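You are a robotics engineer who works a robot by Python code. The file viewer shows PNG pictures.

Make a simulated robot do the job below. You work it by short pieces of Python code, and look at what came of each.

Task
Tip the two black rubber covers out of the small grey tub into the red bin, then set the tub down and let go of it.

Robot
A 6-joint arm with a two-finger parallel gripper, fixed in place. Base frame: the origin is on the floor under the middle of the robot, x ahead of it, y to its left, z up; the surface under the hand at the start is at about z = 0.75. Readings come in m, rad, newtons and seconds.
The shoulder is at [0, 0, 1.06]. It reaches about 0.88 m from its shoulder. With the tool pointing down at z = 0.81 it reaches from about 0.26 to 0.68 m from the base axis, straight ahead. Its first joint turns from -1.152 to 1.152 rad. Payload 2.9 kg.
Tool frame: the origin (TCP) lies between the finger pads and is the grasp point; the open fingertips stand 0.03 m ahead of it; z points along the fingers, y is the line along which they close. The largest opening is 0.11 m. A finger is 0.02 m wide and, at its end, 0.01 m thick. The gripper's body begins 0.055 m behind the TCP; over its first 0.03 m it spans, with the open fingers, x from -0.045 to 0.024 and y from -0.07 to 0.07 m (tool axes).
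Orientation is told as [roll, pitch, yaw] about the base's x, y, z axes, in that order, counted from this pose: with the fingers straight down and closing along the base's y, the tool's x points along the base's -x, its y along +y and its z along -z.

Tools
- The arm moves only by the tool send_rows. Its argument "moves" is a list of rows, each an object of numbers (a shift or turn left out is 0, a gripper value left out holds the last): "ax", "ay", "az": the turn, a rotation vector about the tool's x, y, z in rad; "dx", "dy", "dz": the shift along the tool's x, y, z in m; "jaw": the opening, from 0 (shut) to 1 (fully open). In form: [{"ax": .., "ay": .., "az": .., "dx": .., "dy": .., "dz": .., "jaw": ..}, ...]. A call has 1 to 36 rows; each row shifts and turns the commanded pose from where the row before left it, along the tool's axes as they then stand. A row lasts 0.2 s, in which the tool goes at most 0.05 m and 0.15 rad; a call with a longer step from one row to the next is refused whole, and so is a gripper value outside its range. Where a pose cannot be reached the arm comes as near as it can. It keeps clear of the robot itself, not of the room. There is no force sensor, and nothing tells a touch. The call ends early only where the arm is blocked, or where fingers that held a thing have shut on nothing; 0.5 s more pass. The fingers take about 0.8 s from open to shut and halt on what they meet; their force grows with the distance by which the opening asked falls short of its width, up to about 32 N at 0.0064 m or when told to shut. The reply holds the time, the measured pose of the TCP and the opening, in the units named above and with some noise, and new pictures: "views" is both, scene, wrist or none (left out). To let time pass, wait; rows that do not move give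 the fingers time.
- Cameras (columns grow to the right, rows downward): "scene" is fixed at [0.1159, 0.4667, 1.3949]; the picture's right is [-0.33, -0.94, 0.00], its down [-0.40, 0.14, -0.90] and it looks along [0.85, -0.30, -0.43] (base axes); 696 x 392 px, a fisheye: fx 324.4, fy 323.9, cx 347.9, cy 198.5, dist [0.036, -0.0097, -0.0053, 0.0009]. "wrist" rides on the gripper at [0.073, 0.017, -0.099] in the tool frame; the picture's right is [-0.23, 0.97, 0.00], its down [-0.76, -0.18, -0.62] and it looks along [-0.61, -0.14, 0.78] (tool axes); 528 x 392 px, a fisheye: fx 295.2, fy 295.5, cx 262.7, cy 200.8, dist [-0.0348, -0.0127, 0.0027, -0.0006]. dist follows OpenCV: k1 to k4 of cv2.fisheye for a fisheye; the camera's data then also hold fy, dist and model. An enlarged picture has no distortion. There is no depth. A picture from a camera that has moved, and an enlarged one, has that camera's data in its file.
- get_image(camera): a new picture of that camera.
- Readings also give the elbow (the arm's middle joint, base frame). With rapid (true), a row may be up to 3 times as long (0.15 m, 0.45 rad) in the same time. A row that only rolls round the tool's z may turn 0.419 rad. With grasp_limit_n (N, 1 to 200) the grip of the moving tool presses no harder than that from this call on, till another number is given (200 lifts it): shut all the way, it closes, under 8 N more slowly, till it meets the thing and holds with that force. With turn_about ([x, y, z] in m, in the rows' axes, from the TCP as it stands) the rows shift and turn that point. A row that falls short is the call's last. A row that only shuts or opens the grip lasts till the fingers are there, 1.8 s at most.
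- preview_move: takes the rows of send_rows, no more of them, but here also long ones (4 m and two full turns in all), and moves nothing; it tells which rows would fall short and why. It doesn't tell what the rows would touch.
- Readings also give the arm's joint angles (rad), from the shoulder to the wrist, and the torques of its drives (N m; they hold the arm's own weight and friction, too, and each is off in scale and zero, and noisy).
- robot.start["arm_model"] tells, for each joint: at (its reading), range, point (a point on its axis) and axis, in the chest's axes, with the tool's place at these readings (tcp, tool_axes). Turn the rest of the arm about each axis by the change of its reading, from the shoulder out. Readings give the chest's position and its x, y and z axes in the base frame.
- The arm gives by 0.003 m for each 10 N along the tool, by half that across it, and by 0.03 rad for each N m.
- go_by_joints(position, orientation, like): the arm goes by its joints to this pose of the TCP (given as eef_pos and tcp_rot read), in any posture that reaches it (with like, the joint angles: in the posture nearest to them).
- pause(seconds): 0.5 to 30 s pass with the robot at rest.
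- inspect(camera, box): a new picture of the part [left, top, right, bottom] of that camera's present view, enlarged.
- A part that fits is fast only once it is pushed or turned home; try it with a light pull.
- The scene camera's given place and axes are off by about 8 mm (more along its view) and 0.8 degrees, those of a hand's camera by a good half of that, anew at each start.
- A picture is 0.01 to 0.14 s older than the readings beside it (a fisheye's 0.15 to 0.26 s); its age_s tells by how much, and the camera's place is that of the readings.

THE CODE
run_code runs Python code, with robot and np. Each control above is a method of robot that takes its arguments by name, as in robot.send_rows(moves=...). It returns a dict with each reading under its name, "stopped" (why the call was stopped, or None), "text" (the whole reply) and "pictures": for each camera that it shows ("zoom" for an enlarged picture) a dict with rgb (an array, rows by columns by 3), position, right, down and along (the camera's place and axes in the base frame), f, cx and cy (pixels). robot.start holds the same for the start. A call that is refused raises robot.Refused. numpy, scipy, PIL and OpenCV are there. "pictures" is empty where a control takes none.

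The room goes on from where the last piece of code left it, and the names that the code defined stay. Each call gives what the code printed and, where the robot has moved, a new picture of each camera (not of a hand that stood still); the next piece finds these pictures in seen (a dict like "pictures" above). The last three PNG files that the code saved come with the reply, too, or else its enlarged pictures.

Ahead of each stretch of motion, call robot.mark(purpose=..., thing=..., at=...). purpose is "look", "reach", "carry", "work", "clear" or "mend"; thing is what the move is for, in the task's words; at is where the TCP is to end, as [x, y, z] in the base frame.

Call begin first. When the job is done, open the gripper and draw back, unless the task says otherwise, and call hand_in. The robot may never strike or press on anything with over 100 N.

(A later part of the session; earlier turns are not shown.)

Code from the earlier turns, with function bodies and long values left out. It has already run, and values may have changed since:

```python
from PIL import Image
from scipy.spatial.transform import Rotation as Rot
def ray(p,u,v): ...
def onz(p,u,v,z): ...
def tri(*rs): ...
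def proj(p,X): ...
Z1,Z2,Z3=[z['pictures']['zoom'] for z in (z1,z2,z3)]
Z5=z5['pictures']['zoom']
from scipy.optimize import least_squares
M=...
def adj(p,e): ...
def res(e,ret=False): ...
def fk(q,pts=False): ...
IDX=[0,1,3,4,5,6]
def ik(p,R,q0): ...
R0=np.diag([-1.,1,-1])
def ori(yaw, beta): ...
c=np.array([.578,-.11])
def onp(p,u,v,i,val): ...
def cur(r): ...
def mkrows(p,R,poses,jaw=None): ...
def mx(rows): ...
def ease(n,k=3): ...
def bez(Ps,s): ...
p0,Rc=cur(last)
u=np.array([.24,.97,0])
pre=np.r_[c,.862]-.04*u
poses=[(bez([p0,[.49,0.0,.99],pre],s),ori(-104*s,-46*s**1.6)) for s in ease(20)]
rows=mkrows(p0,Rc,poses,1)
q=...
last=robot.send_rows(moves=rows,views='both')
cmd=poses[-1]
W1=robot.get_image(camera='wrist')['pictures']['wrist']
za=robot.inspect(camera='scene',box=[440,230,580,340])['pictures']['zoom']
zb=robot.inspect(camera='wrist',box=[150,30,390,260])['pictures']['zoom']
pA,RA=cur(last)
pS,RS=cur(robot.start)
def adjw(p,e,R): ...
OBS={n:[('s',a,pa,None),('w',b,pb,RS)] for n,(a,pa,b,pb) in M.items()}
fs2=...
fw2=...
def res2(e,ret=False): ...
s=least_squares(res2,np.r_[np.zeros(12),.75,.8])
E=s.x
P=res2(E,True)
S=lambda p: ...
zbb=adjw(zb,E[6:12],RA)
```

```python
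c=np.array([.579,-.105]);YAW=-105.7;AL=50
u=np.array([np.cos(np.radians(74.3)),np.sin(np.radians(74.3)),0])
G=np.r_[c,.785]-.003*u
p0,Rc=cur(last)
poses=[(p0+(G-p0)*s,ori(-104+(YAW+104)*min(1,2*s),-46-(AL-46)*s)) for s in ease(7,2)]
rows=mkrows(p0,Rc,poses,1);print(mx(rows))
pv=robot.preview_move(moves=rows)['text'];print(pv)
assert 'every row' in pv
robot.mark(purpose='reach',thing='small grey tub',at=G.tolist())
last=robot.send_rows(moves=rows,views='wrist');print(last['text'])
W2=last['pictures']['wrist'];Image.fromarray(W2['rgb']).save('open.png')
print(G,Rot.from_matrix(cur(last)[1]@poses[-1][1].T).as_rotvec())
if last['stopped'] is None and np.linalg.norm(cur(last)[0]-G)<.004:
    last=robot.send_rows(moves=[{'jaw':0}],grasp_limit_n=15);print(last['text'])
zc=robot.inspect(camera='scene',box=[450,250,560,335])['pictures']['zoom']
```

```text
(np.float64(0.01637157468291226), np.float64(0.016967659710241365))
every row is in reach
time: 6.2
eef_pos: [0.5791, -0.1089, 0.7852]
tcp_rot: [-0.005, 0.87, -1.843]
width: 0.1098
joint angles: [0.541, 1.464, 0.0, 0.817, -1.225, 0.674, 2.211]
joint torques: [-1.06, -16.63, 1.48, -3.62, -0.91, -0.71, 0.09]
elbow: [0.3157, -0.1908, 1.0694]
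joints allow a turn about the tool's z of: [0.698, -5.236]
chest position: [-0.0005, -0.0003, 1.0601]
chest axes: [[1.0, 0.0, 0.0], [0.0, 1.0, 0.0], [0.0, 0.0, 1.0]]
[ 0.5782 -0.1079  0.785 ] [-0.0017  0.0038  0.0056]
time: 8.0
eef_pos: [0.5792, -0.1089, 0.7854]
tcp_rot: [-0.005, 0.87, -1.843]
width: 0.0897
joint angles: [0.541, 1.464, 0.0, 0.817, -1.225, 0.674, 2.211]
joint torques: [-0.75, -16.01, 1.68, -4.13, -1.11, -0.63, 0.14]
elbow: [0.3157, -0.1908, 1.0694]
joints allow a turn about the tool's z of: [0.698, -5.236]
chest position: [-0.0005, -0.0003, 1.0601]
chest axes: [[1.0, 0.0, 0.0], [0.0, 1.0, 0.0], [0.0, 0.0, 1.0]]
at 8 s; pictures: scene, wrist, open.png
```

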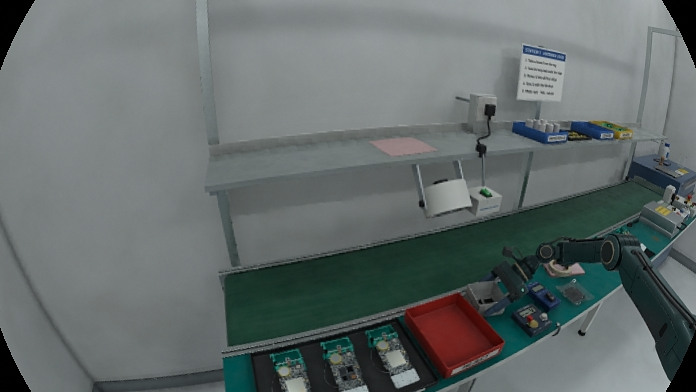

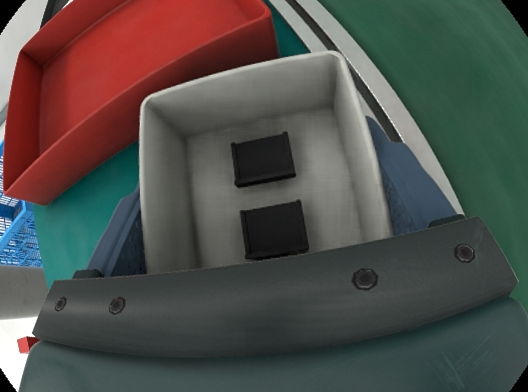

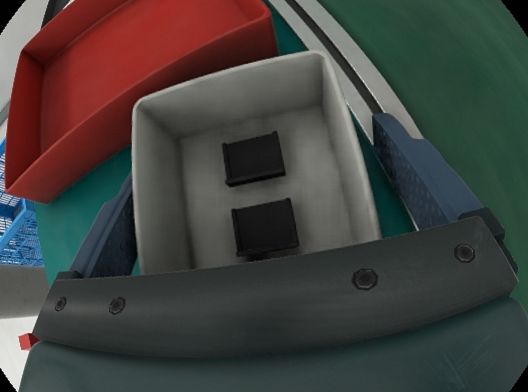

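```python
pG,RG_=cur(last);cmdG=(G.copy(),ori(YAW,-AL))
v=np.cross(u,[0,0,1])
ctr=pG[:2]+.004*u[:2]
tubW=[np.r_[ctr,z]+a*.045*u+b*.045*v for z in(.75,.797) for a in np.linspace(-1,1,7) for b in np.linspace(-1,1,7) if max(abs(a),abs(b))==1]
tubT=(np.array(tubW)-pG)@RG_
# camera box in the tool frame from two scene views
def tr(o_d,p,R):return R.T@(o_d[0]-p),R.T@o_d[1]
camT,e=tri(tr(ray(S(Z5),397,382),pS,RS),tr(ray(S(za),339,79),pA,RA));print('camera box',camT,e)
def boxd(X,lo,hi):return np.linalg.norm(np.maximum(0,np.maximum(np.array(lo)-X,X-np.array(hi))),axis=-1).min()
walls=[([.419,-.038,.75],[.425,.135,.794]),([.621,-.038,.75],[.627,.135,.794]),([.419,-.038,.75],[.627,-.032,.794]),([.419,.129,.75],[.627,.135,.794])]
handT=np.array([[x,y,z] for x in(-.045,.027) for y in(-.07,0,.07) for z in(-.055,-.085,-.115)])
def check(poses,q):
    for pp,RR in poses:
        q,e=ik(pp,RR,q);T=tubT@RR.T+pp;H=handT@RR.T+pp;C_=RR@camT+pp
        print(pp,q[IDX].round(2),round(e,4),'tub %.3f hand %.3f cam %.3f | xmax hand %.3f wrist %.3f tilt %.0f'%(min(boxd(T,*w) for w in walls),min(boxd(H,*w) for w in walls),min(boxd(C_,*w) for w in walls)-.025,H[:,0].max(),fk(q,True)[5][0]+.05,np.degrees(np.arccos(np.clip((RR@RG_.T)[2,2],-1,1)))))
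PO=np.array([.535,.049,.872]);YP=np.degrees(np.arctan2(PO[1],PO[0]))
def carry(n=22):
    ss=ease(n,2);tt=np.r_[0,0,ease(n-2,3)]
    out=[]
    for s,t in zip(ss,tt):
        p=bez([pG,pG+[-.02,0,0],[.535,0,0],PO],s);p[2]=pG[2]+(PO[2]-pG[2])*(1-(1-s)**5)
        out.append((p,ori(YAW+(YP-YAW)*(.8*t+.2*t*t),-AL*(1-t)**1.4)))
    return out
poses=carry();rows=mkrows(pG,RG_,poses);print(mx(rows));check(poses,last['joint angles'])
def pourpose(be):
    R=ori(YP,be);p=PO.copy()
    need=.794+.025+.014-(R@camT)[2]
    p[2]=np.logaddexp((PO[2]-.007*min(1,be/50))/.004,need/.004)*.004
    return p,R
pp2=[pourpose(80*s) for s in ease(15,3)];check(pp2,[-.1,.9,0,1.4,0,.8,0])
print(robot.preview_move(moves=rows)['text'])
```

```text
camera box [ 0.0834  0.019  -0.1149] [0.0015, 0.0015]
(np.float64(0.015705011696976676), np.float64(0.1315134712493993))
[ 0.5782 -0.1088  0.7926] [ 0.54  1.44  0.85 -1.22  0.67  2.2 ] 0.0 tub 0.011 hand 0.093 cam 0.150 | xmax hand 0.639 wrist 0.587 tilt 0
[ 0.5756 -0.1078  0.808 ] [ 0.54  1.39  0.91 -1.21  0.66  2.19] 0.0 tub 0.010 hand 0.102 cam 0.161 | xmax hand 0.636 wrist 0.584 tilt 0
[ 0.5726 -0.1053  0.8231] [ 0.54  1.34  0.95 -1.21  0.68  2.18] 0.0 tub 0.009 hand 0.112 cam 0.172 | xmax hand 0.634 wrist 0.585 tilt 1
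[ 0.5696 -0.1015  0.8351] [ 0.52  1.31  0.96 -1.2   0.74  2.17] 0.0 tub 0.009 hand 0.121 cam 0.178 | xmax hand 0.634 wrist 0.590 tilt 3
[ 0.5666 -0.0965  0.8447] [ 0.5   1.29  0.94 -1.2   0.82  2.16] 0.0 tub 0.013 hand 0.129 cam 0.182 | xmax hand 0.634 wrist 0.600 tilt 7
[ 0.5636 -0.0905  0.8521] [ 0.46  1.26  0.93 -1.19  0.9   2.12] 0.0 tub 0.017 hand 0.134 cam 0.184 | xmax hand 0.633 wrist 0.610 tilt 10
[ 0.5606 -0.0835  0.8578] [ 0.43  1.24  0.94 -1.16  0.98  2.06] 0.0 tub 0.018 hand 0.134 cam 0.185 | xmax hand 0.638 wrist 0.619 tilt 14
[ 0.5577 -0.0756  0.8622] [ 0.39  1.2   0.96 -1.08  1.04  1.95] 0.0 tub 0.020 hand 0.130 cam 0.186 | xmax hand 0.644 wrist 0.626 tilt 18
[ 0.5549 -0.0671  0.8654] [ 0.35  1.16  1.01 -0.97  1.08  1.79] 0.0 tub 0.021 hand 0.123 cam 0.187 | xmax hand 0.648 wrist 0.631 tilt 21
[ 0.5522 -0.0579  0.8677] [ 0.31  1.12  1.07 -0.83  1.11  1.61] 0.0 tub 0.021 hand 0.118 cam 0.188 | xmax hand 0.651 wrist 0.634 tilt 25
[ 0.5496 -0.0483  0.8693] [ 0.26  1.07  1.13 -0.68  1.11  1.41] 0.0 tub 0.021 hand 0.115 cam 0.189 | xmax hand 0.651 wrist 0.635 tilt 28
[ 0.5472 -0.0384  0.8704] [ 0.21  1.04  1.19 -0.53  1.11  1.22] 0.0 tub 0.021 hand 0.115 cam 0.191 | xmax hand 0.650 wrist 0.634 tilt 31
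[ 0.5449 -0.0282  0.8711] [ 0.16  1.    1.24 -0.39  1.08  1.03] 0.0 tub 0.020 hand 0.118 cam 0.192 | xmax hand 0.647 wrist 0.631 tilt 34
[ 0.5428 -0.0178  0.8715] [ 0.11  0.97  1.29 -0.27  1.05  0.86] 0.0 tub 0.020 hand 0.121 cam 0.193 | xmax hand 0.642 wrist 0.626 tilt 37
[ 0.5409 -0.0075  0.8718] [ 0.07  0.95  1.33 -0.18  1.01  0.71] 0.0 tub 0.019 hand 0.124 cam 0.194 | xmax hand 0.635 wrist 0.621 tilt 39
[0.5392 0.0026 0.8719] [ 0.03  0.93  1.37 -0.11  0.96  0.56] 0.0 tub 0.019 hand 0.126 cam 0.188 | xmax hand 0.626 wrist 0.614 tilt 42
[0.5378 0.0126 0.872 ] [-0.    0.91  1.41 -0.06  0.92  0.43] 0.0 tub 0.020 hand 0.129 cam 0.183 | xmax hand 0.616 wrist 0.606 tilt 44
[0.5367 0.0222 0.872 ] [-0.03  0.89  1.45 -0.03  0.87  0.31] 0.0 tub 0.022 hand 0.131 cam 0.178 | xmax hand 0.605 wrist 0.599 tilt 46
[0.5358 0.0313 0.872 ] [-0.05  0.88  1.48 -0.01  0.82  0.19] 0.0 tub 0.027 hand 0.132 cam 0.174 | xmax hand 0.593 wrist 0.593 tilt 48
[0.5352 0.0398 0.872 ] [-0.07  0.87  1.5  -0.    0.79  0.09] 0.0 tub 0.032 hand 0.132 cam 0.171 | xmax hand 0.583 wrist 0.588 tilt 49
[0.535  0.0464 0.872 ] [-0.09  0.86  1.5  -0.    0.78  0.03] 0.0 tub 0.038 hand 0.133 cam 0.170 | xmax hand 0.584 wrist 0.585 tilt 50
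[0.535 0.049 0.872] [-0.09  0.86  1.51  0.    0.77  0.  ] 0.0 tub 0.040 hand 0.133 cam 0.169 | xmax hand 0.586 wrist 0.585 tilt 50
[0.535  0.049  0.8718] [-0.09  0.85  1.53  0.    0.73  0.  ] 0.0 tub 0.039 hand 0.132 cam 0.167 | xmax hand 0.585 wrist 0.580 tilt 51
[0.535  0.049  0.8713] [-0.09  0.83  1.59  0.    0.63  0.  ] 0.0 tub 0.039 hand 0.130 cam 0.160 | xmax hand 0.581 wrist 0.567 tilt 55
[0.535  0.049  0.8705] [-0.09  0.8   1.68  0.    0.47  0.  ] 0.0 tub 0.038 hand 0.126 cam 0.148 | xmax hand 0.575 wrist 0.547 tilt 61
[0.535  0.049  0.8696] [-0.09  0.77  1.77  0.    0.3   0.  ] 0.0 tub 0.038 hand 0.120 cam 0.135 | xmax hand 0.568 wrist 0.525 tilt 67
[0.535  0.049  0.8687] [-0.09  0.75  1.86  0.    0.11  0.  ] 0.0 tub 0.038 hand 0.114 cam 0.121 | xmax hand 0.560 wrist 0.504 tilt 74
[0.535  0.049  0.8678] [-0.09  0.75  1.93  0.   -0.07  0.  ] 0.0 tub 0.038 hand 0.108 cam 0.107 | xmax hand 0.552 wrist 0.484 tilt 80
[0.535  0.049  0.8669] [-0.09  0.76  2.    0.   -0.26  0.  ] 0.0 tub 0.039 hand 0.101 cam 0.092 | xmax hand 0.544 wrist 0.465 tilt 87
[0.535  0.049  0.8659] [-0.09  0.78  2.06  0.   -0.45  0.  ] 0.0 tub 0.040 hand 0.094 cam 0.077 | xmax hand 0.537 wrist 0.448 tilt 93
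[0.535 0.049 0.865] [-0.09  0.81  2.11  0.   -0.64  0.  ] 0.0 tub 0.041 hand 0.086 cam 0.061 | xmax hand 0.529 wrist 0.432 tilt 100
[0.535 0.049 0.865] [-0.09  0.85  2.14  0.   -0.83  0.  ] 0.0 tub 0.041 hand 0.079 cam 0.046 | xmax hand 0.521 wrist 0.419 tilt 106
[0.535  0.049  0.8653] [-0.09  0.89  2.17  0.   -1.01  0.  ] 0.0 tub 0.041 hand 0.073 cam 0.031 | xmax hand 0.513 wrist 0.407 tilt 112
[0.535  0.049  0.8709] [-0.09  0.93  2.18  0.   -1.18  0.  ] 0.0 tub 0.044 hand 0.072 cam 0.021 | xmax hand 0.506 wrist 0.398 tilt 119
[0.535  0.049  0.8835] [-0.09  0.95  2.2   0.   -1.31  0.  ] 0.0 tub 0.054 hand 0.078 cam 0.018 | xmax hand 0.500 wrist 0.392 tilt 125
[0.535  0.049  0.8919] [-0.1   0.96  2.2   0.07 -1.39  0.07] 0.0 tub 0.062 hand 0.083 cam 0.017 | xmax hand 0.497 wrist 0.389 tilt 128
[0.535  0.049  0.8952] [-0.09  0.97  2.2  -0.01 -1.43 -0.01] 0.0 tub 0.065 hand 0.084 cam 0.016 | xmax hand 0.495 wrist 0.388 tilt 130
every row is in reach
at 8 s; pictures: scene, wrist
```

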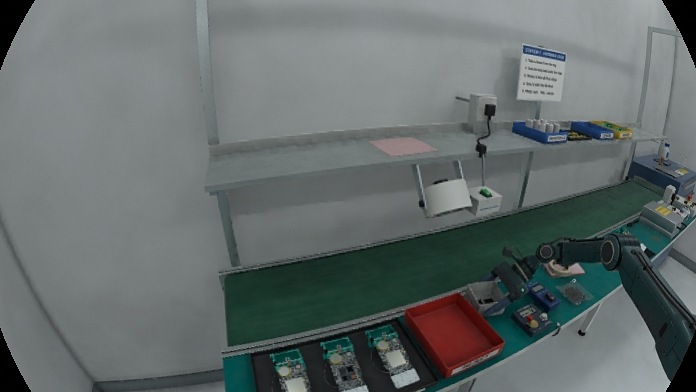

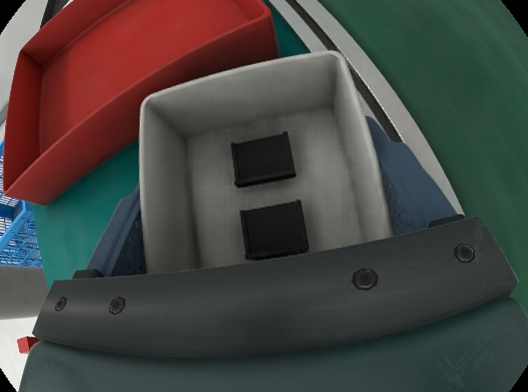

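```python
def carry(n=23):
    ss=ease(n,2);tt=np.r_[0,0,ease(n-2,3)]
    out=[]
    for s,t in zip(ss,tt):
        p=np.array([pG[0]+(PO[0]-pG[0])*(1-(1-t)**3.5),pG[1]+(PO[1]-pG[1])*t,pG[2]+(PO[2]-pG[2])*(1-(1-s)**5)+.012*np.sin(np.pi*s)*(1-s)*2])
        out.append((p,ori(YAW+(YP-YAW)*(.8*t+.2*t*t),-AL*(1-t)**1.4)))
    return out
cposes=carry();rows=mkrows(pG,RG_,cposes);print(mx(rows));check(cposes,last['joint angles'])
pv=robot.preview_move(moves=rows)['text'];assert 'every row' in pv,pv
robot.mark(purpose='carry',thing='small grey tub',at=PO.tolist())
last=robot.send_rows(moves=rows);print(last['text'])
print(Rot.from_matrix(cur(last)[1]@cposes[-1][1].T).as_rotvec())
zd=robot.inspect(camera='scene',box=[390,240,550,385])['pictures']['zoom']
```

```text
(np.float64(0.01763396206993832), np.float64(0.12450063731356173))
[ 0.5792 -0.1089  0.7935] [ 0.54  1.44  0.84 -1.22  0.67  2.21] 0.0 tub 0.011 hand 0.094 cam 0.150 | xmax hand 0.640 wrist 0.588 tilt 0
[ 0.5792 -0.1089  0.8111] [ 0.54  1.4   0.88 -1.23  0.67  2.22] 0.0 tub 0.011 hand 0.105 cam 0.164 | xmax hand 0.640 wrist 0.588 tilt 0
[ 0.5773 -0.1069  0.8285] [ 0.54  1.35  0.91 -1.23  0.69  2.22] 0.0 tub 0.010 hand 0.117 cam 0.177 | xmax hand 0.639 wrist 0.589 tilt 1
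[ 0.5728 -0.102   0.8427] [ 0.52  1.31  0.94 -1.23  0.74  2.21] 0.0 tub 0.014 hand 0.128 cam 0.185 | xmax hand 0.637 wrist 0.593 tilt 3
[ 0.5665 -0.0943  0.8541] [ 0.49  1.26  0.97 -1.21  0.81  2.17] 0.0 tub 0.020 hand 0.136 cam 0.190 | xmax hand 0.634 wrist 0.599 tilt 6
[ 0.5604 -0.0857  0.863 ] [ 0.46  1.22  0.99 -1.17  0.88  2.11] 0.0 tub 0.026 hand 0.141 cam 0.194 | xmax hand 0.630 wrist 0.605 tilt 10
[ 0.5551 -0.0771  0.8698] [ 0.43  1.18  1.02 -1.12  0.95  2.03] 0.0 tub 0.030 hand 0.140 cam 0.196 | xmax hand 0.631 wrist 0.612 tilt 13
[ 0.5507 -0.0686  0.8747] [ 0.39  1.14  1.06 -1.05  1.    1.93] 0.0 tub 0.032 hand 0.134 cam 0.198 | xmax hand 0.635 wrist 0.617 tilt 17
[ 0.5471 -0.06    0.8781] [ 0.35  1.11  1.1  -0.96  1.05  1.8 ] 0.0 tub 0.034 hand 0.130 cam 0.200 | xmax hand 0.638 wrist 0.621 tilt 20
[ 0.5441 -0.0514  0.8801] [ 0.31  1.07  1.14 -0.84  1.08  1.65] 0.0 tub 0.034 hand 0.126 cam 0.201 | xmax hand 0.641 wrist 0.624 tilt 23
[ 0.5416 -0.0428  0.8811] [ 0.26  1.04  1.18 -0.71  1.09  1.48] 0.0 tub 0.033 hand 0.124 cam 0.202 | xmax hand 0.642 wrist 0.626 tilt 26
[ 0.5397 -0.0342  0.8813] [ 0.22  1.01  1.23 -0.58  1.09  1.3 ] 0.0 tub 0.032 hand 0.124 cam 0.203 | xmax hand 0.642 wrist 0.626 tilt 29
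[ 0.5382 -0.0257  0.8808] [ 0.17  0.98  1.26 -0.45  1.08  1.13] 0.0 tub 0.030 hand 0.126 cam 0.203 | xmax hand 0.641 wrist 0.625 tilt 32
[ 0.5371 -0.0171  0.8799] [ 0.13  0.96  1.3  -0.34  1.06  0.96] 0.0 tub 0.028 hand 0.128 cam 0.203 | xmax hand 0.638 wrist 0.622 tilt 35
[ 0.5363 -0.0085  0.8787] [ 0.09  0.94  1.34 -0.24  1.03  0.81] 0.0 tub 0.026 hand 0.129 cam 0.202 | xmax hand 0.634 wrist 0.619 tilt 38
[0.5357 0.0001 0.8773] [ 0.05  0.92  1.37 -0.16  0.99  0.67] 0.0 tub 0.025 hand 0.130 cam 0.197 | xmax hand 0.628 wrist 0.614 tilt 40
[0.5354 0.0087 0.876 ] [ 0.02  0.91  1.4  -0.1   0.95  0.54] 0.0 tub 0.023 hand 0.131 cam 0.190 | xmax hand 0.620 wrist 0.608 tilt 42
[0.5352 0.0172 0.8747] [-0.01  0.89  1.43 -0.05  0.9   0.41] 0.0 tub 0.024 hand 0.132 cam 0.184 | xmax hand 0.612 wrist 0.603 tilt 45
[0.5351 0.0258 0.8736] [-0.04  0.88  1.46 -0.03  0.86  0.3 ] 0.0 tub 0.025 hand 0.133 cam 0.178 | xmax hand 0.602 wrist 0.597 tilt 46
[0.535  0.0344 0.8728] [-0.06  0.87  1.48 -0.01  0.82  0.19] 0.0 tub 0.029 hand 0.132 cam 0.174 | xmax hand 0.592 wrist 0.591 tilt 48
[0.535  0.0421 0.8722] [-0.08  0.87  1.5  -0.    0.79  0.09] 0.0 tub 0.034 hand 0.133 cam 0.171 | xmax hand 0.582 wrist 0.587 tilt 49
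[0.535 0.047 0.872] [-0.09  0.86  1.5  -0.    0.78  0.03] 0.0 tub 0.038 hand 0.133 cam 0.170 | xmax hand 0.584 wrist 0.585 tilt 50
[0.535 0.049 0.872] [-0.09  0.86  1.51  0.    0.77  0.  ] 0.0 tub 0.040 hand 0.133 cam 0.169 | xmax hand 0.586 wrist 0.585 tilt 50
time: 9.8
eef_pos: [0.5567, -0.0784, 0.8658]
tcp_rot: [0.003, 0.649, -1.537]
width: 0.0788
joint angles: [0.435, 1.19, 0.0, 1.019, -1.127, 0.93, 2.04]
joint torques: [-1.01, -15.52, 1.7, -3.92, -0.83, -0.38, 0.13]
elbow: [0.316, -0.1502, 1.1713]
joints allow a turn about the tool's z of: [0.873, -5.061]
chest position: [-0.0005, -0.0003, 1.0601]
chest axes: [[1.0, -0.0001, 0.0], [0.0001, 1.0, 0.0], [0.0, 0.0, 1.0]]
stopped in row 7: the held thing left the tool; the commanded pose is now the measured one
[ 0.4815  0.541  -1.5663]
at 10 s; pictures: scene, wrist, 030_zoom.png
```

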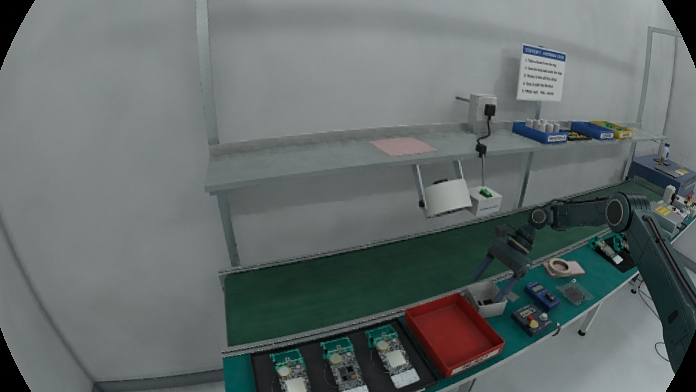

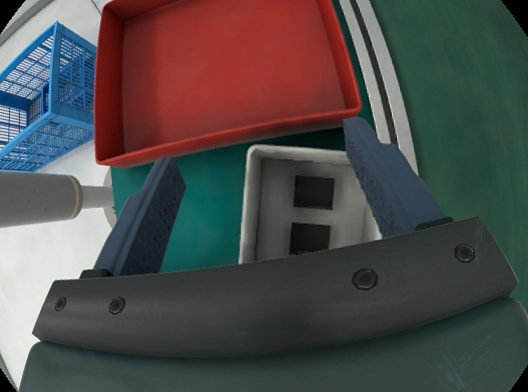

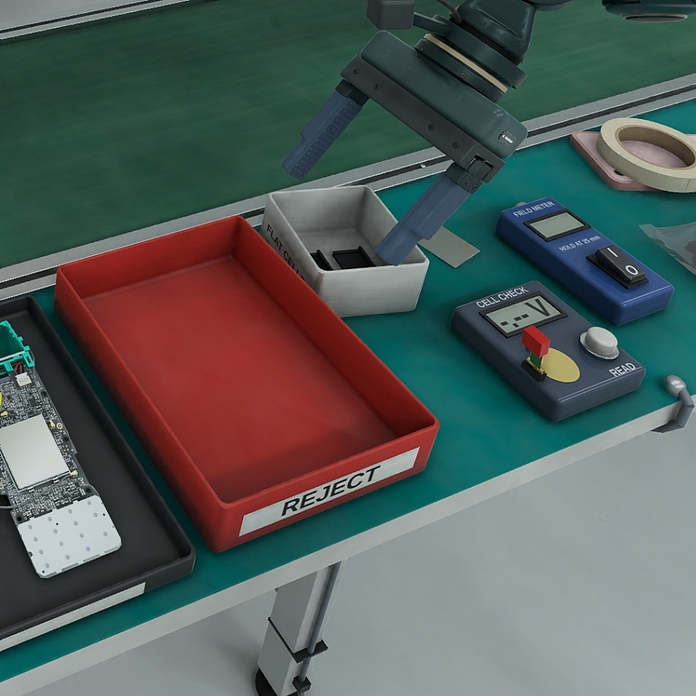

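```python
g=robot.get_image(camera='wrist');print(g['text'],g.keys());W3=g['pictures']['wrist']
ze=robot.inspect(camera='scene',box=[455,270,525,325])['pictures']['zoom']
zf=robot.inspect(camera='wrist',box=[220,100,440,280])['pictures']['zoom']
zg=robot.inspect(camera='scene',box=[465,235,540,310])['pictures']['zoom']
```

```text
taken dict_keys(['stopped', 'text', 'taken', 'pictures'])
at 12 s; pictures: 033_zoom.png, 034_zoom.png, 035_zoom.png
```

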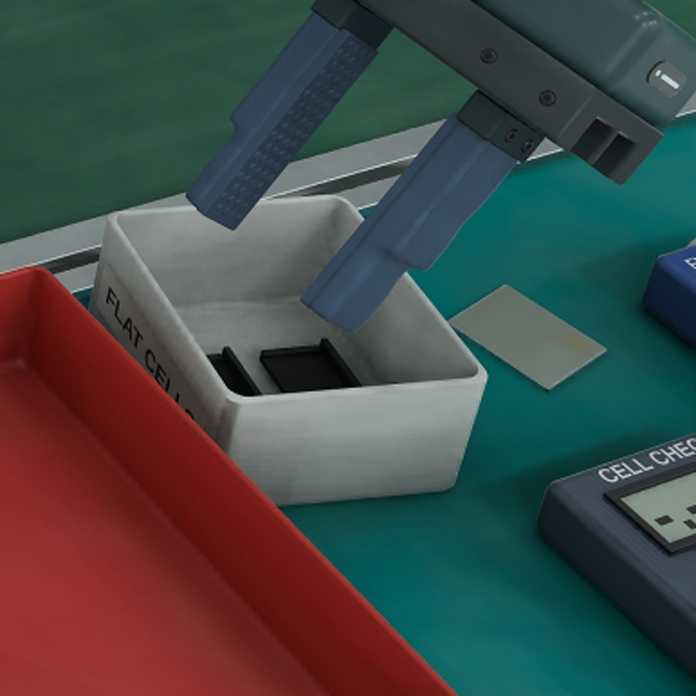

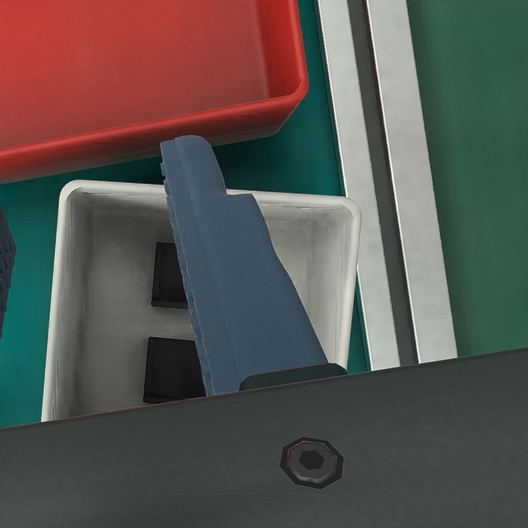

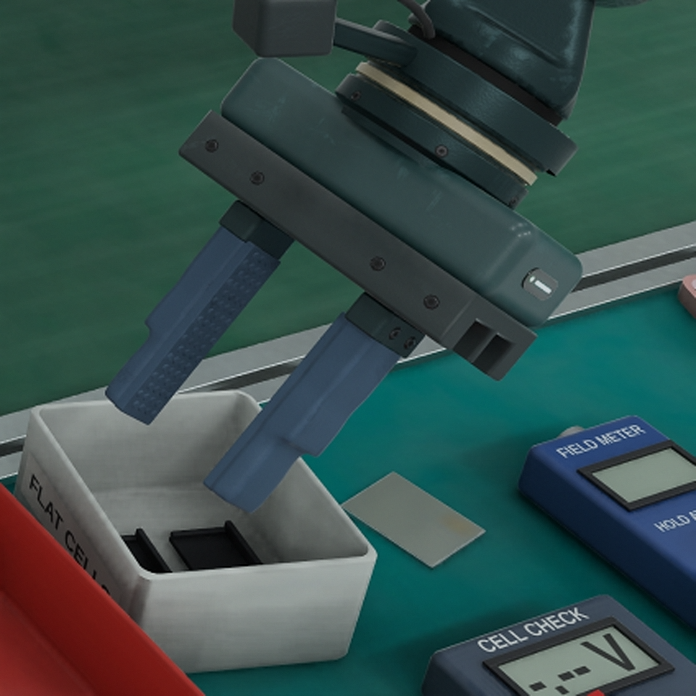

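```python
pB,RB=cur(last)
zfb=adjw(zf,E[6:12],RB)
for pic in(zf,zfb):
    D_,A_,Dl,Al=[onz(pic,*uv,E[13]) for uv in((60,179),(363,197),(41,420),(347,365))]
    d=A_-D_;n_=np.array([d[1],-d[0],0])/np.linalg.norm(d)
    print(D_,A_,np.linalg.norm(d),np.degrees(np.arctan2(d[1],d[0])),'centre',(A_+D_)/2+n_*np.linalg.norm(d)/2,[np.degrees(np.arctan2(*(a-b)[1::-1])) for a,b in((D_,Dl),(A_,Al))])
old=np.array([onz(S(Z2),*uv,E[13]) for uv in((122,213),(357,199),(497,380),(243,398))])
new=np.array([onz(S(ze),*uv,E[13]) for uv in((110,214),(346,197),(487,373),(235,400))])
print(old.mean(0),new.mean(0),new-old)
print(robot.pause.__doc__)
```

```text
[ 0.5425 -0.045   0.7969] [ 0.6354 -0.0666  0.7969] 0.09536203587098095 -13.081667675635412 centre [ 0.5781 -0.1023  0.7969] [np.float64(76.74968691558864), np.float64(77.10937513561879)]
[ 0.5433 -0.047   0.7969] [ 0.6323 -0.0678  0.7969] 0.09143500709207587 -13.2059925709679 centre [ 0.5774 -0.1019  0.7969] [np.float64(76.61376904528876), np.float64(76.85882782437085)]
[ 0.5794 -0.1062  0.7969] [ 0.581  -0.1035  0.7969] [[0.001  0.0043 0.    ]
 [0.0022 0.0029 0.    ]
 [0.0034 0.0006 0.    ]
 [0.0002 0.003  0.    ]]
None
at 12 s; pictures: none, as the robot has not moved
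```

```python
c=np.array([.578,-.1022]);YAW=-103.7
u=np.array([np.cos(np.radians(YAW+180)),np.sin(np.radians(YAW+180)),0]);v=np.cross(u,[0,0,1])
G=np.r_[c,.7835]-.003*u
above=G+[0,0,.052]
Rg=ori(YAW,-AL);dr=Rot.from_matrix(Rg@RB.T).as_rotvec()
poses=[(np.r_[(pB+(above-pB)*s)[:2],pB[2]+(above[2]-pB[2])*s*s],Rot.from_rotvec(dr*s).as_matrix()@RB) for s in ease(6,2)]
rows=mkrows(pB,RB,poses,1)
robot.mark(purpose='mend',thing='small grey tub',at=G.tolist())
last=robot.send_rows(moves=rows,grasp_limit_n=200,views='wrist');print(last['text'],above)
zh=robot.inspect(camera='wrist',box=[120,40,420,280])['pictures']['zoom']
```

```text
time: 14.0
eef_pos: [0.5772, -0.1063, 0.8366]
tcp_rot: [0.003, 0.875, -1.806]
width: 0.1093
joint angles: [0.539, 1.358, 0.0, 0.88, -1.281, 0.698, 2.257]
joint torques: [-0.99, -16.26, 1.46, -3.8, -0.9, -0.69, 0.07]
elbow: [0.3125, -0.1874, 1.1111]
joints allow a turn about the tool's z of: [0.698, -5.236]
chest position: [-0.0005, -0.0003, 1.0601]
chest axes: [[1.0, 0.0, 0.0], [0.0, 1.0, 0.0], [0.0, 0.0, 1.0]] [ 0.5773 -0.1051  0.8355]
at 14 s; pictures: scene, wrist, 037_zoom.png
```

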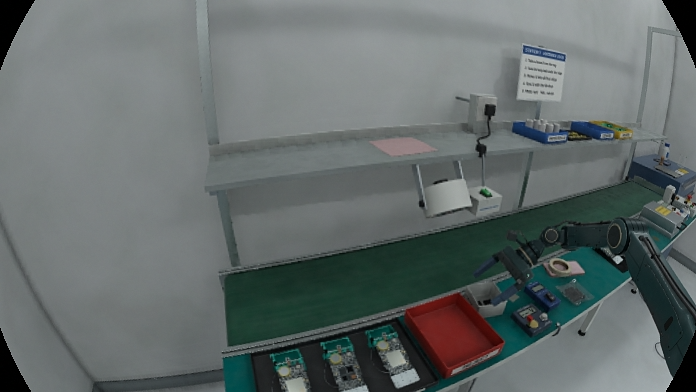

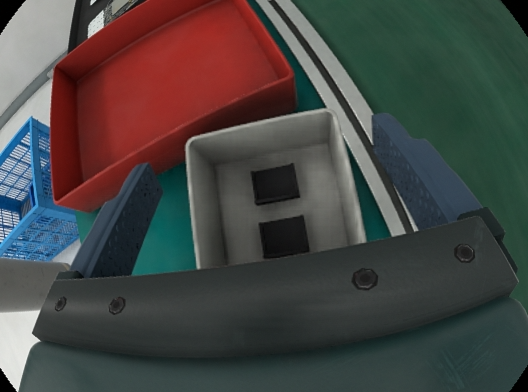

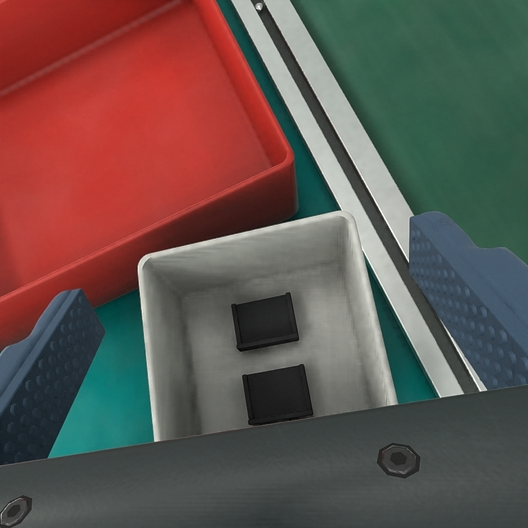

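```python
pC,RC=cur(last)
pic=adjw(zh,E[6:12],RC)
D_,A_=[onz(pic,*uv,E[13]) for uv in((137,256),(354,208))]
d=A_-D_;n_=np.array([d[1],-d[0],0])/np.linalg.norm(d);cc=(A_+D_)/2+n_*np.linalg.norm(d)/2
print(cc,np.linalg.norm(d),np.degrees(np.arctan2(d[1],d[0])))
assert np.linalg.norm(cc[:2]-c)<.005
poses=[(pC+(G-.001*v-pC)*s,Rg) for s in ease(4,2)]
robot.mark(purpose='mend',thing='small grey tub',at=G.tolist())
last=robot.send_rows(moves=mkrows(pC,RC,poses,1)+[{'jaw':0}]);print(last['text'])
zi=robot.inspect(camera='scene',box=[455,255,535,325])['pictures']['zoom']
```

```text
[ 0.5776 -0.0999  0.7969] 0.09112880117693216 -13.705139209337727
time: 16.4
eef_pos: [0.5776, -0.1047, 0.7844]
tcp_rot: [0.003, 0.869, -1.807]
width: 0.0894
joint angles: [0.534, 1.468, 0.0, 0.81, -1.239, 0.688, 2.204]
joint torques: [-0.88, -16.39, 1.58, -3.92, -1.01, -0.63, 0.14]
elbow: [0.3164, -0.1898, 1.0672]
joints allow a turn about the tool's z of: [0.698, -5.236]
chest position: [-0.0005, -0.0003, 1.0601]
chest axes: [[1.0, 0.0, 0.0], [0.0, 1.0, 0.0], [0.0, 0.0, 1.0]]
at 16 s; pictures: scene, wrist, 040_zoom.png
```

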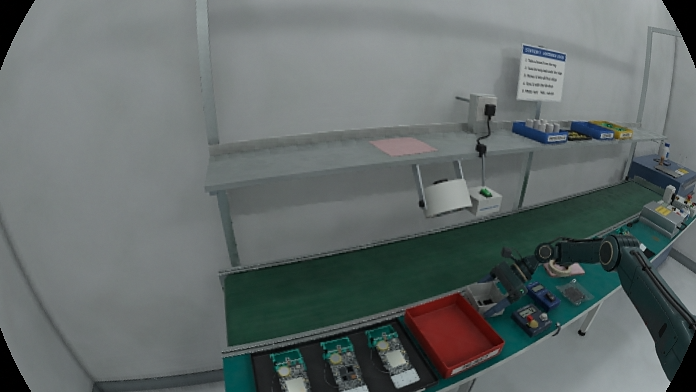

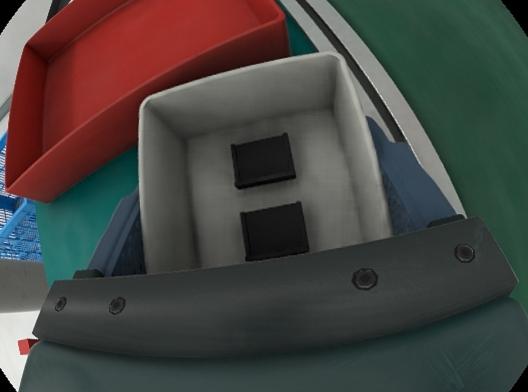

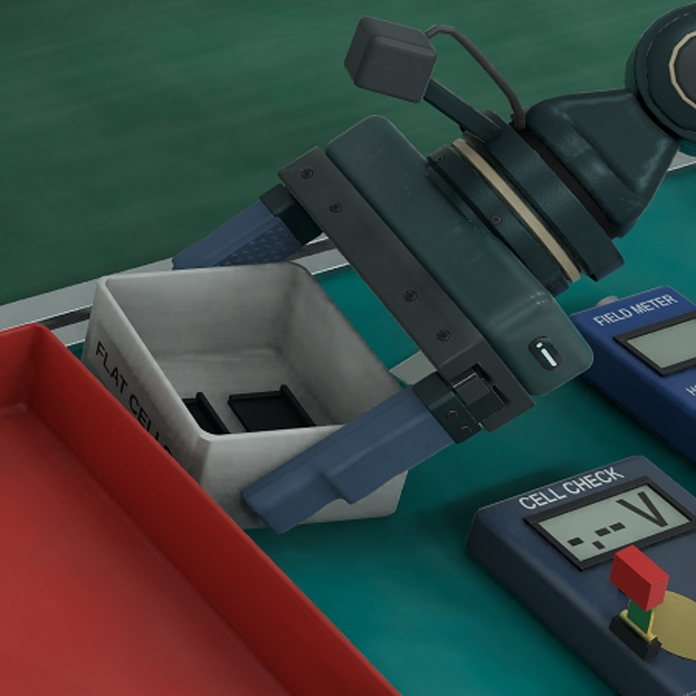

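```python
pG,RG_=cur(last)
w0=robot.inspect(camera='wrist',box=[120,30,420,280])['pictures']['zoom']
robot.mark(purpose='carry',thing='small grey tub',at=PO.tolist())
poses=[(pG+np.array([0,-.001,.02])*s,RG_) for s in ease(3,2)]
last=robot.send_rows(moves=mkrows(pG,RG_,poses,0));print(last['text'])
w1=robot.inspect(camera='wrist',box=[120,30,420,280])['pictures']['zoom']
zj=robot.inspect(camera='scene',box=[455,255,535,325])['pictures']['zoom']
```

```text
time: 17.4
eef_pos: [0.576, -0.1062, 0.803]
tcp_rot: [0.003, 0.868, -1.807]
width: 0.0894
joint angles: [0.536, 1.421, 0.0, 0.852, -1.244, 0.691, 2.211]
joint torques: [-0.69, -16.24, 1.57, -4.07, -1.12, -0.59, 0.2]
elbow: [0.3148, -0.1862, 1.0851]
joints allow a turn about the tool's z of: [0.698, -5.236]
chest position: [-0.0005, -0.0003, 1.0601]
chest axes: [[1.0, 0.0, 0.0], [0.0, 1.0, 0.0], [0.0, 0.0, 1.0]]
at 17 s; pictures: scene, wrist, 042_zoom.png, 044_zoom.png, 045_zoom.png
```

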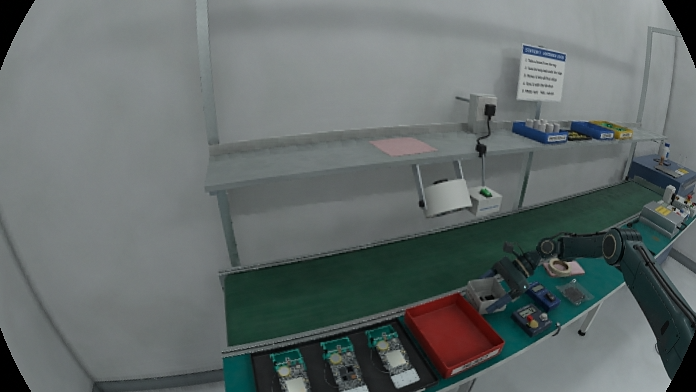

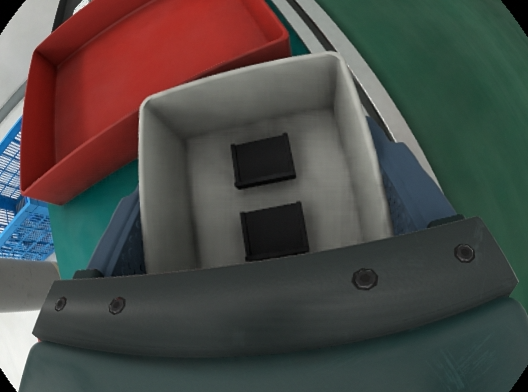

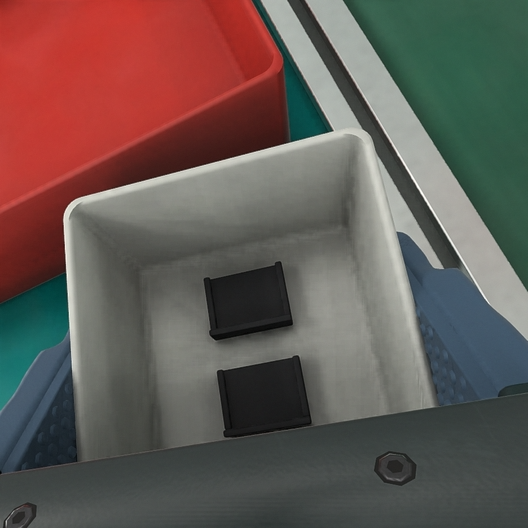

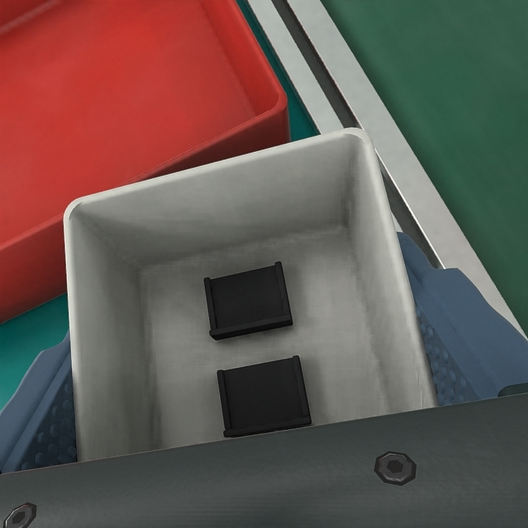

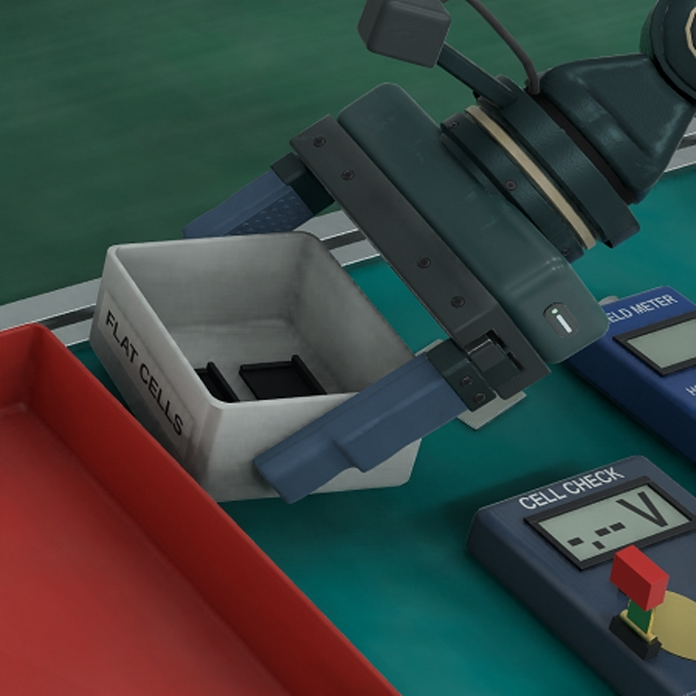

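```python
pL,RL=cur(last)
ctr=pG[:2]+.004*u[:2]
tubW=[np.r_[ctr,z]+a*.045*u+b*.045*v for z in(.75,.797) for a in np.linspace(-1,1,7) for b in np.linspace(-1,1,7) if max(abs(a),abs(b))==1]
tubT=(np.array(tubW)-pG)@RG_
def carry(p0,n=22):
    ss=ease(n,2);tt=np.r_[0,0,ease(n-2,3)]
    out=[]
    for s,t in zip(ss,tt):
        p=np.array([p0[0]+(PO[0]-p0[0])*(1-(1-t)**3.5),p0[1]+(PO[1]-p0[1])*t,p0[2]+(PO[2]-p0[2])*(1-(1-s)**5)+.012*np.sin(np.pi*s)*(1-s)*2])
        out.append((p,ori(YAW+(YP-YAW)*(.8*t+.2*t*t),-AL*(1-t)**1.4)))
    return out
cposes=carry(pL);rows=mkrows(pL,RL,cposes,0);print(mx(rows))
cl=[min(boxd(tubT@R.T+p,*w) for w in walls) for p,R in cposes];print(np.round(cl,3))
pv=robot.preview_move(moves=rows)['text'];assert 'every row' in pv and min(cl)>.006,pv
robot.mark(purpose='carry',thing='small grey tub',at=PO.tolist())
last=robot.send_rows(moves=rows);print(last['text'])
print(Rot.from_matrix(cur(last)[1]@cposes[-1][1].T).as_rotvec())
zd=robot.inspect(camera='scene',box=[390,240,550,385])['pictures']['zoom']
```

```text
(np.float64(0.01520326041443365), np.float64(0.12927223192714882))
[0.01  0.01  0.014 0.022 0.028 0.032 0.035 0.036 0.037 0.036 0.035 0.033
 0.031 0.028 0.026 0.025 0.024 0.026 0.029 0.034 0.038 0.04 ]
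time: 22.1
eef_pos: [0.535, 0.0485, 0.8746]
tcp_rot: [0.006, 0.003, 0.092]
width: 0.0894
joint angles: [-0.089, 0.862, 0.0, 1.497, -0.009, 0.787, 0.002]
joint torques: [-0.4, -14.53, 1.47, -4.71, -0.16, 0.01, 0.14]
elbow: [0.2967, 0.0255, 1.2787]
joints allow a turn about the tool's z of: [2.967, -2.967]
chest position: [-0.0005, -0.0003, 1.0601]
chest axes: [[1.0, 0.0, 0.0], [0.0, 1.0, 0.0], [0.0, 0.0, 1.0]]
[0.0057 0.0035 0.0007]
at 22 s; pictures: scene, wrist, 049_zoom.png
```

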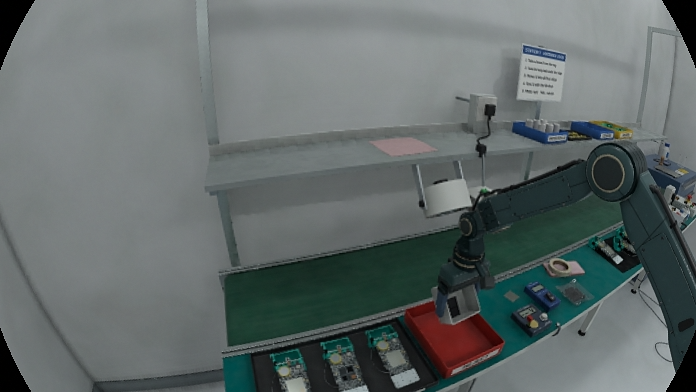

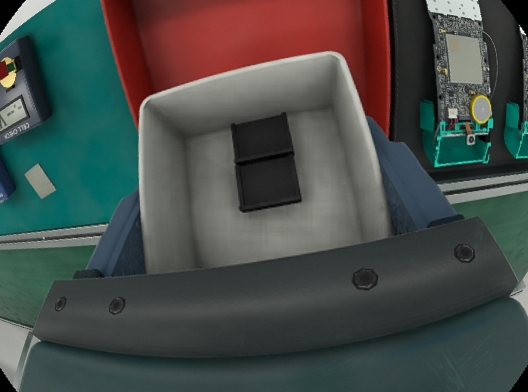

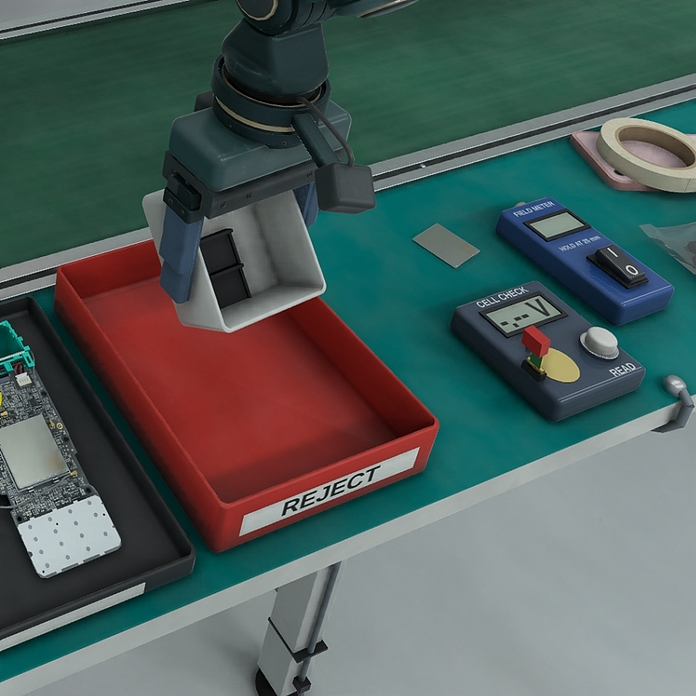

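```python
p0,Rc=cur(last)
pp2=[pourpose(80*s) for s in ease(15,3)]
rows=mkrows(p0,Rc,pp2,0);print(mx(rows))
pv=robot.preview_move(moves=rows)['text'];print(pv);assert 'every row' in pv
robot.mark(purpose='work',thing='small grey tub: tip the two black rubber covers into the red bin',at=pp2[-1][0].tolist())
last=robot.send_rows(moves=rows);print(last['text'])
print(pp2[-1][0],Rot.from_matrix(cur(last)[1]@pp2[-1][1].T).as_rotvec())
zd=robot.inspect(camera='scene',box=[390,240,550,385])['pictures']['zoom']
```

```text
(np.float64(0.012672576663708248), np.float64(0.11260188722544077))
every row is in reach
time: 25.6
eef_pos: [0.5355, 0.0503, 0.8967]
tcp_rot: [-0.003, -1.394, 0.1]
width: 0.0894
joint angles: [-0.103, 0.967, 0.0, 2.199, 0.063, -1.419, 0.063]
joint torques: [-0.49, -11.98, 1.65, -1.77, -0.02, -1.23, 0.12]
elbow: [0.3171, 0.0344, 1.2421]
joints allow a turn about the tool's z of: [3.665, -3.491]
chest position: [-0.0005, -0.0003, 1.0601]
chest axes: [[1.0, 0.0, 0.0], [0.0, 1.0, 0.0], [0.0, 0.0, 1.0]]
[0.535  0.049  0.8952] [-0.0007  0.0022  0.0057]
at 26 s; pictures: scene, wrist, 053_zoom.png
```

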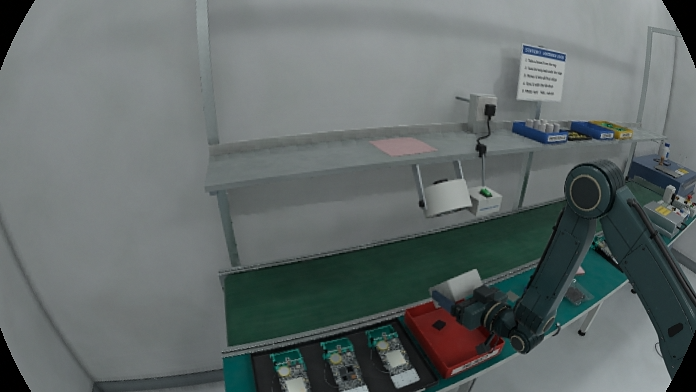

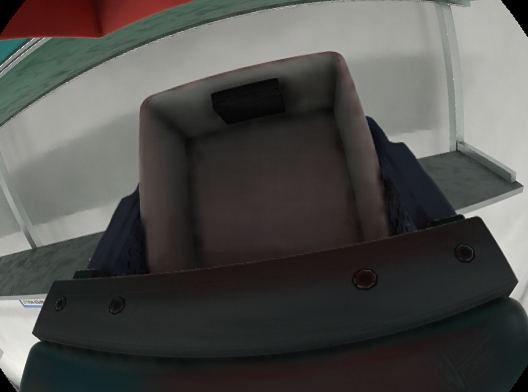

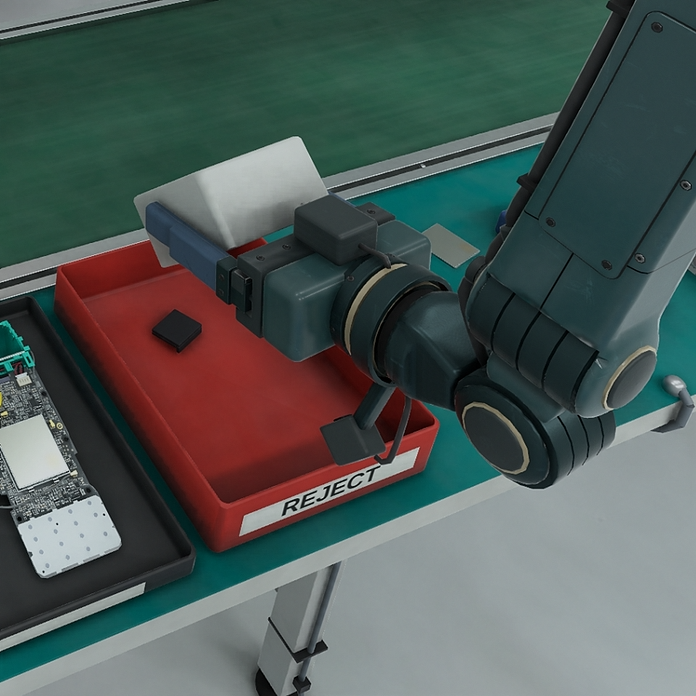

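```python
p0,Rc=cur(last)
pp3=[pourpose(b) for b in(83.5,91,94)]
check(pp3,last['joint angles'])
rows=mkrows(p0,Rc,pp3,0);print(mx(rows))
print(robot.preview_move(moves=rows)['text'])
print(robot.preview_move(moves=mkrows(*pp2[-1],pp3,0))['text'])
```

```text
[0.535  0.049  0.9029] [-0.09  0.98  2.2  -0.   -1.5  -0.  ] 0.0 tub 0.073 hand 0.089 cam 0.015 | xmax hand 0.492 wrist 0.386 tilt 133
[0.535  0.049  0.9184] [-0.09  1.02  2.19 -0.   -1.65 -0.  ] 0.0 tub 0.090 hand 0.095 cam 0.014 | xmax hand 0.487 wrist 0.385 tilt 141
[0.535  0.049  0.9243] [-0.09  1.03  2.18 -0.   -1.71 -0.  ] 0.0 tub 0.097 hand 0.095 cam 0.014 | xmax hand 0.489 wrist 0.385 tilt 144
(np.float64(0.015529818027596566), np.float64(0.13089969389957493))
every row is in reach
every row is in reach
at 26 s; pictures: scene, wrist
```

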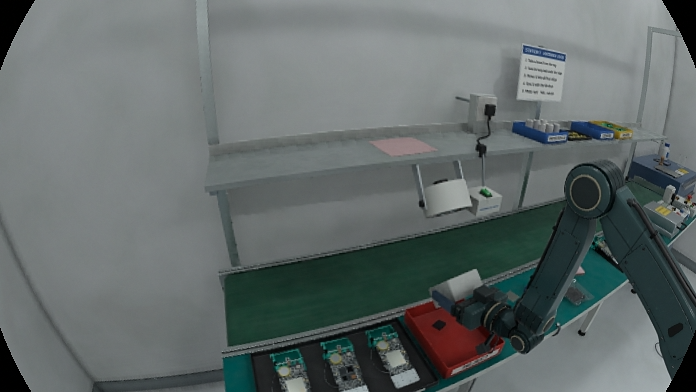

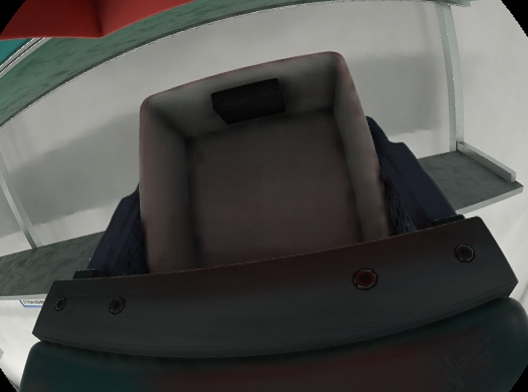

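```python
pf,Rf=fk(last['joint angles'])
print(pf,np.arctan2(Rf[1,2],Rf[0,2])-np.arctan2(pf[1],pf[0]),np.arctan2(Rc[1,2],Rc[0,2])-np.arctan2(p0[1],p0[0]))
pp3=[(p+[0,0,.002],R) for p,R in pp3]
rows=mkrows(pf,Rf,pp3+[pp3[-1]],0)
pv=robot.preview_move(moves=rows)['text'];assert 'every row' in pv and np.linalg.norm(pf-p0)<.005,pv
robot.mark(purpose='work',thing='small grey tub: tip the two black rubber covers into the red bin',at=pp3[-1][0].tolist())
last=robot.send_rows(moves=rows);print(last['text'])
zd=robot.inspect(camera='scene',box=[390,240,550,385])['pictures']['zoom']
```

```text
[0.5359 0.0496 0.8961] 0.001086590107328339 0.0032963886972662976
time: 26.7
eef_pos: [0.5342, 0.0503, 0.9248]
tcp_rot: [-3.074, -1.5, -3.12]
width: 0.0894
joint angles: [-0.093, 1.03, 0.0, 2.187, -0.016, -1.717, -0.021]
joint torques: [-0.69, -12.35, 1.39, -0.93, -0.04, -1.32, 0.13]
elbow: [0.3278, 0.031, 1.2241]
joints allow a turn about the tool's z of: [2.967, -2.967]
chest position: [-0.0005, -0.0003, 1.0601]
chest axes: [[1.0, 0.0, 0.0], [0.0, 1.0, 0.0], [0.0, 0.0, 1.0]]
at 27 s; pictures: scene, wrist, 060_zoom.png
```

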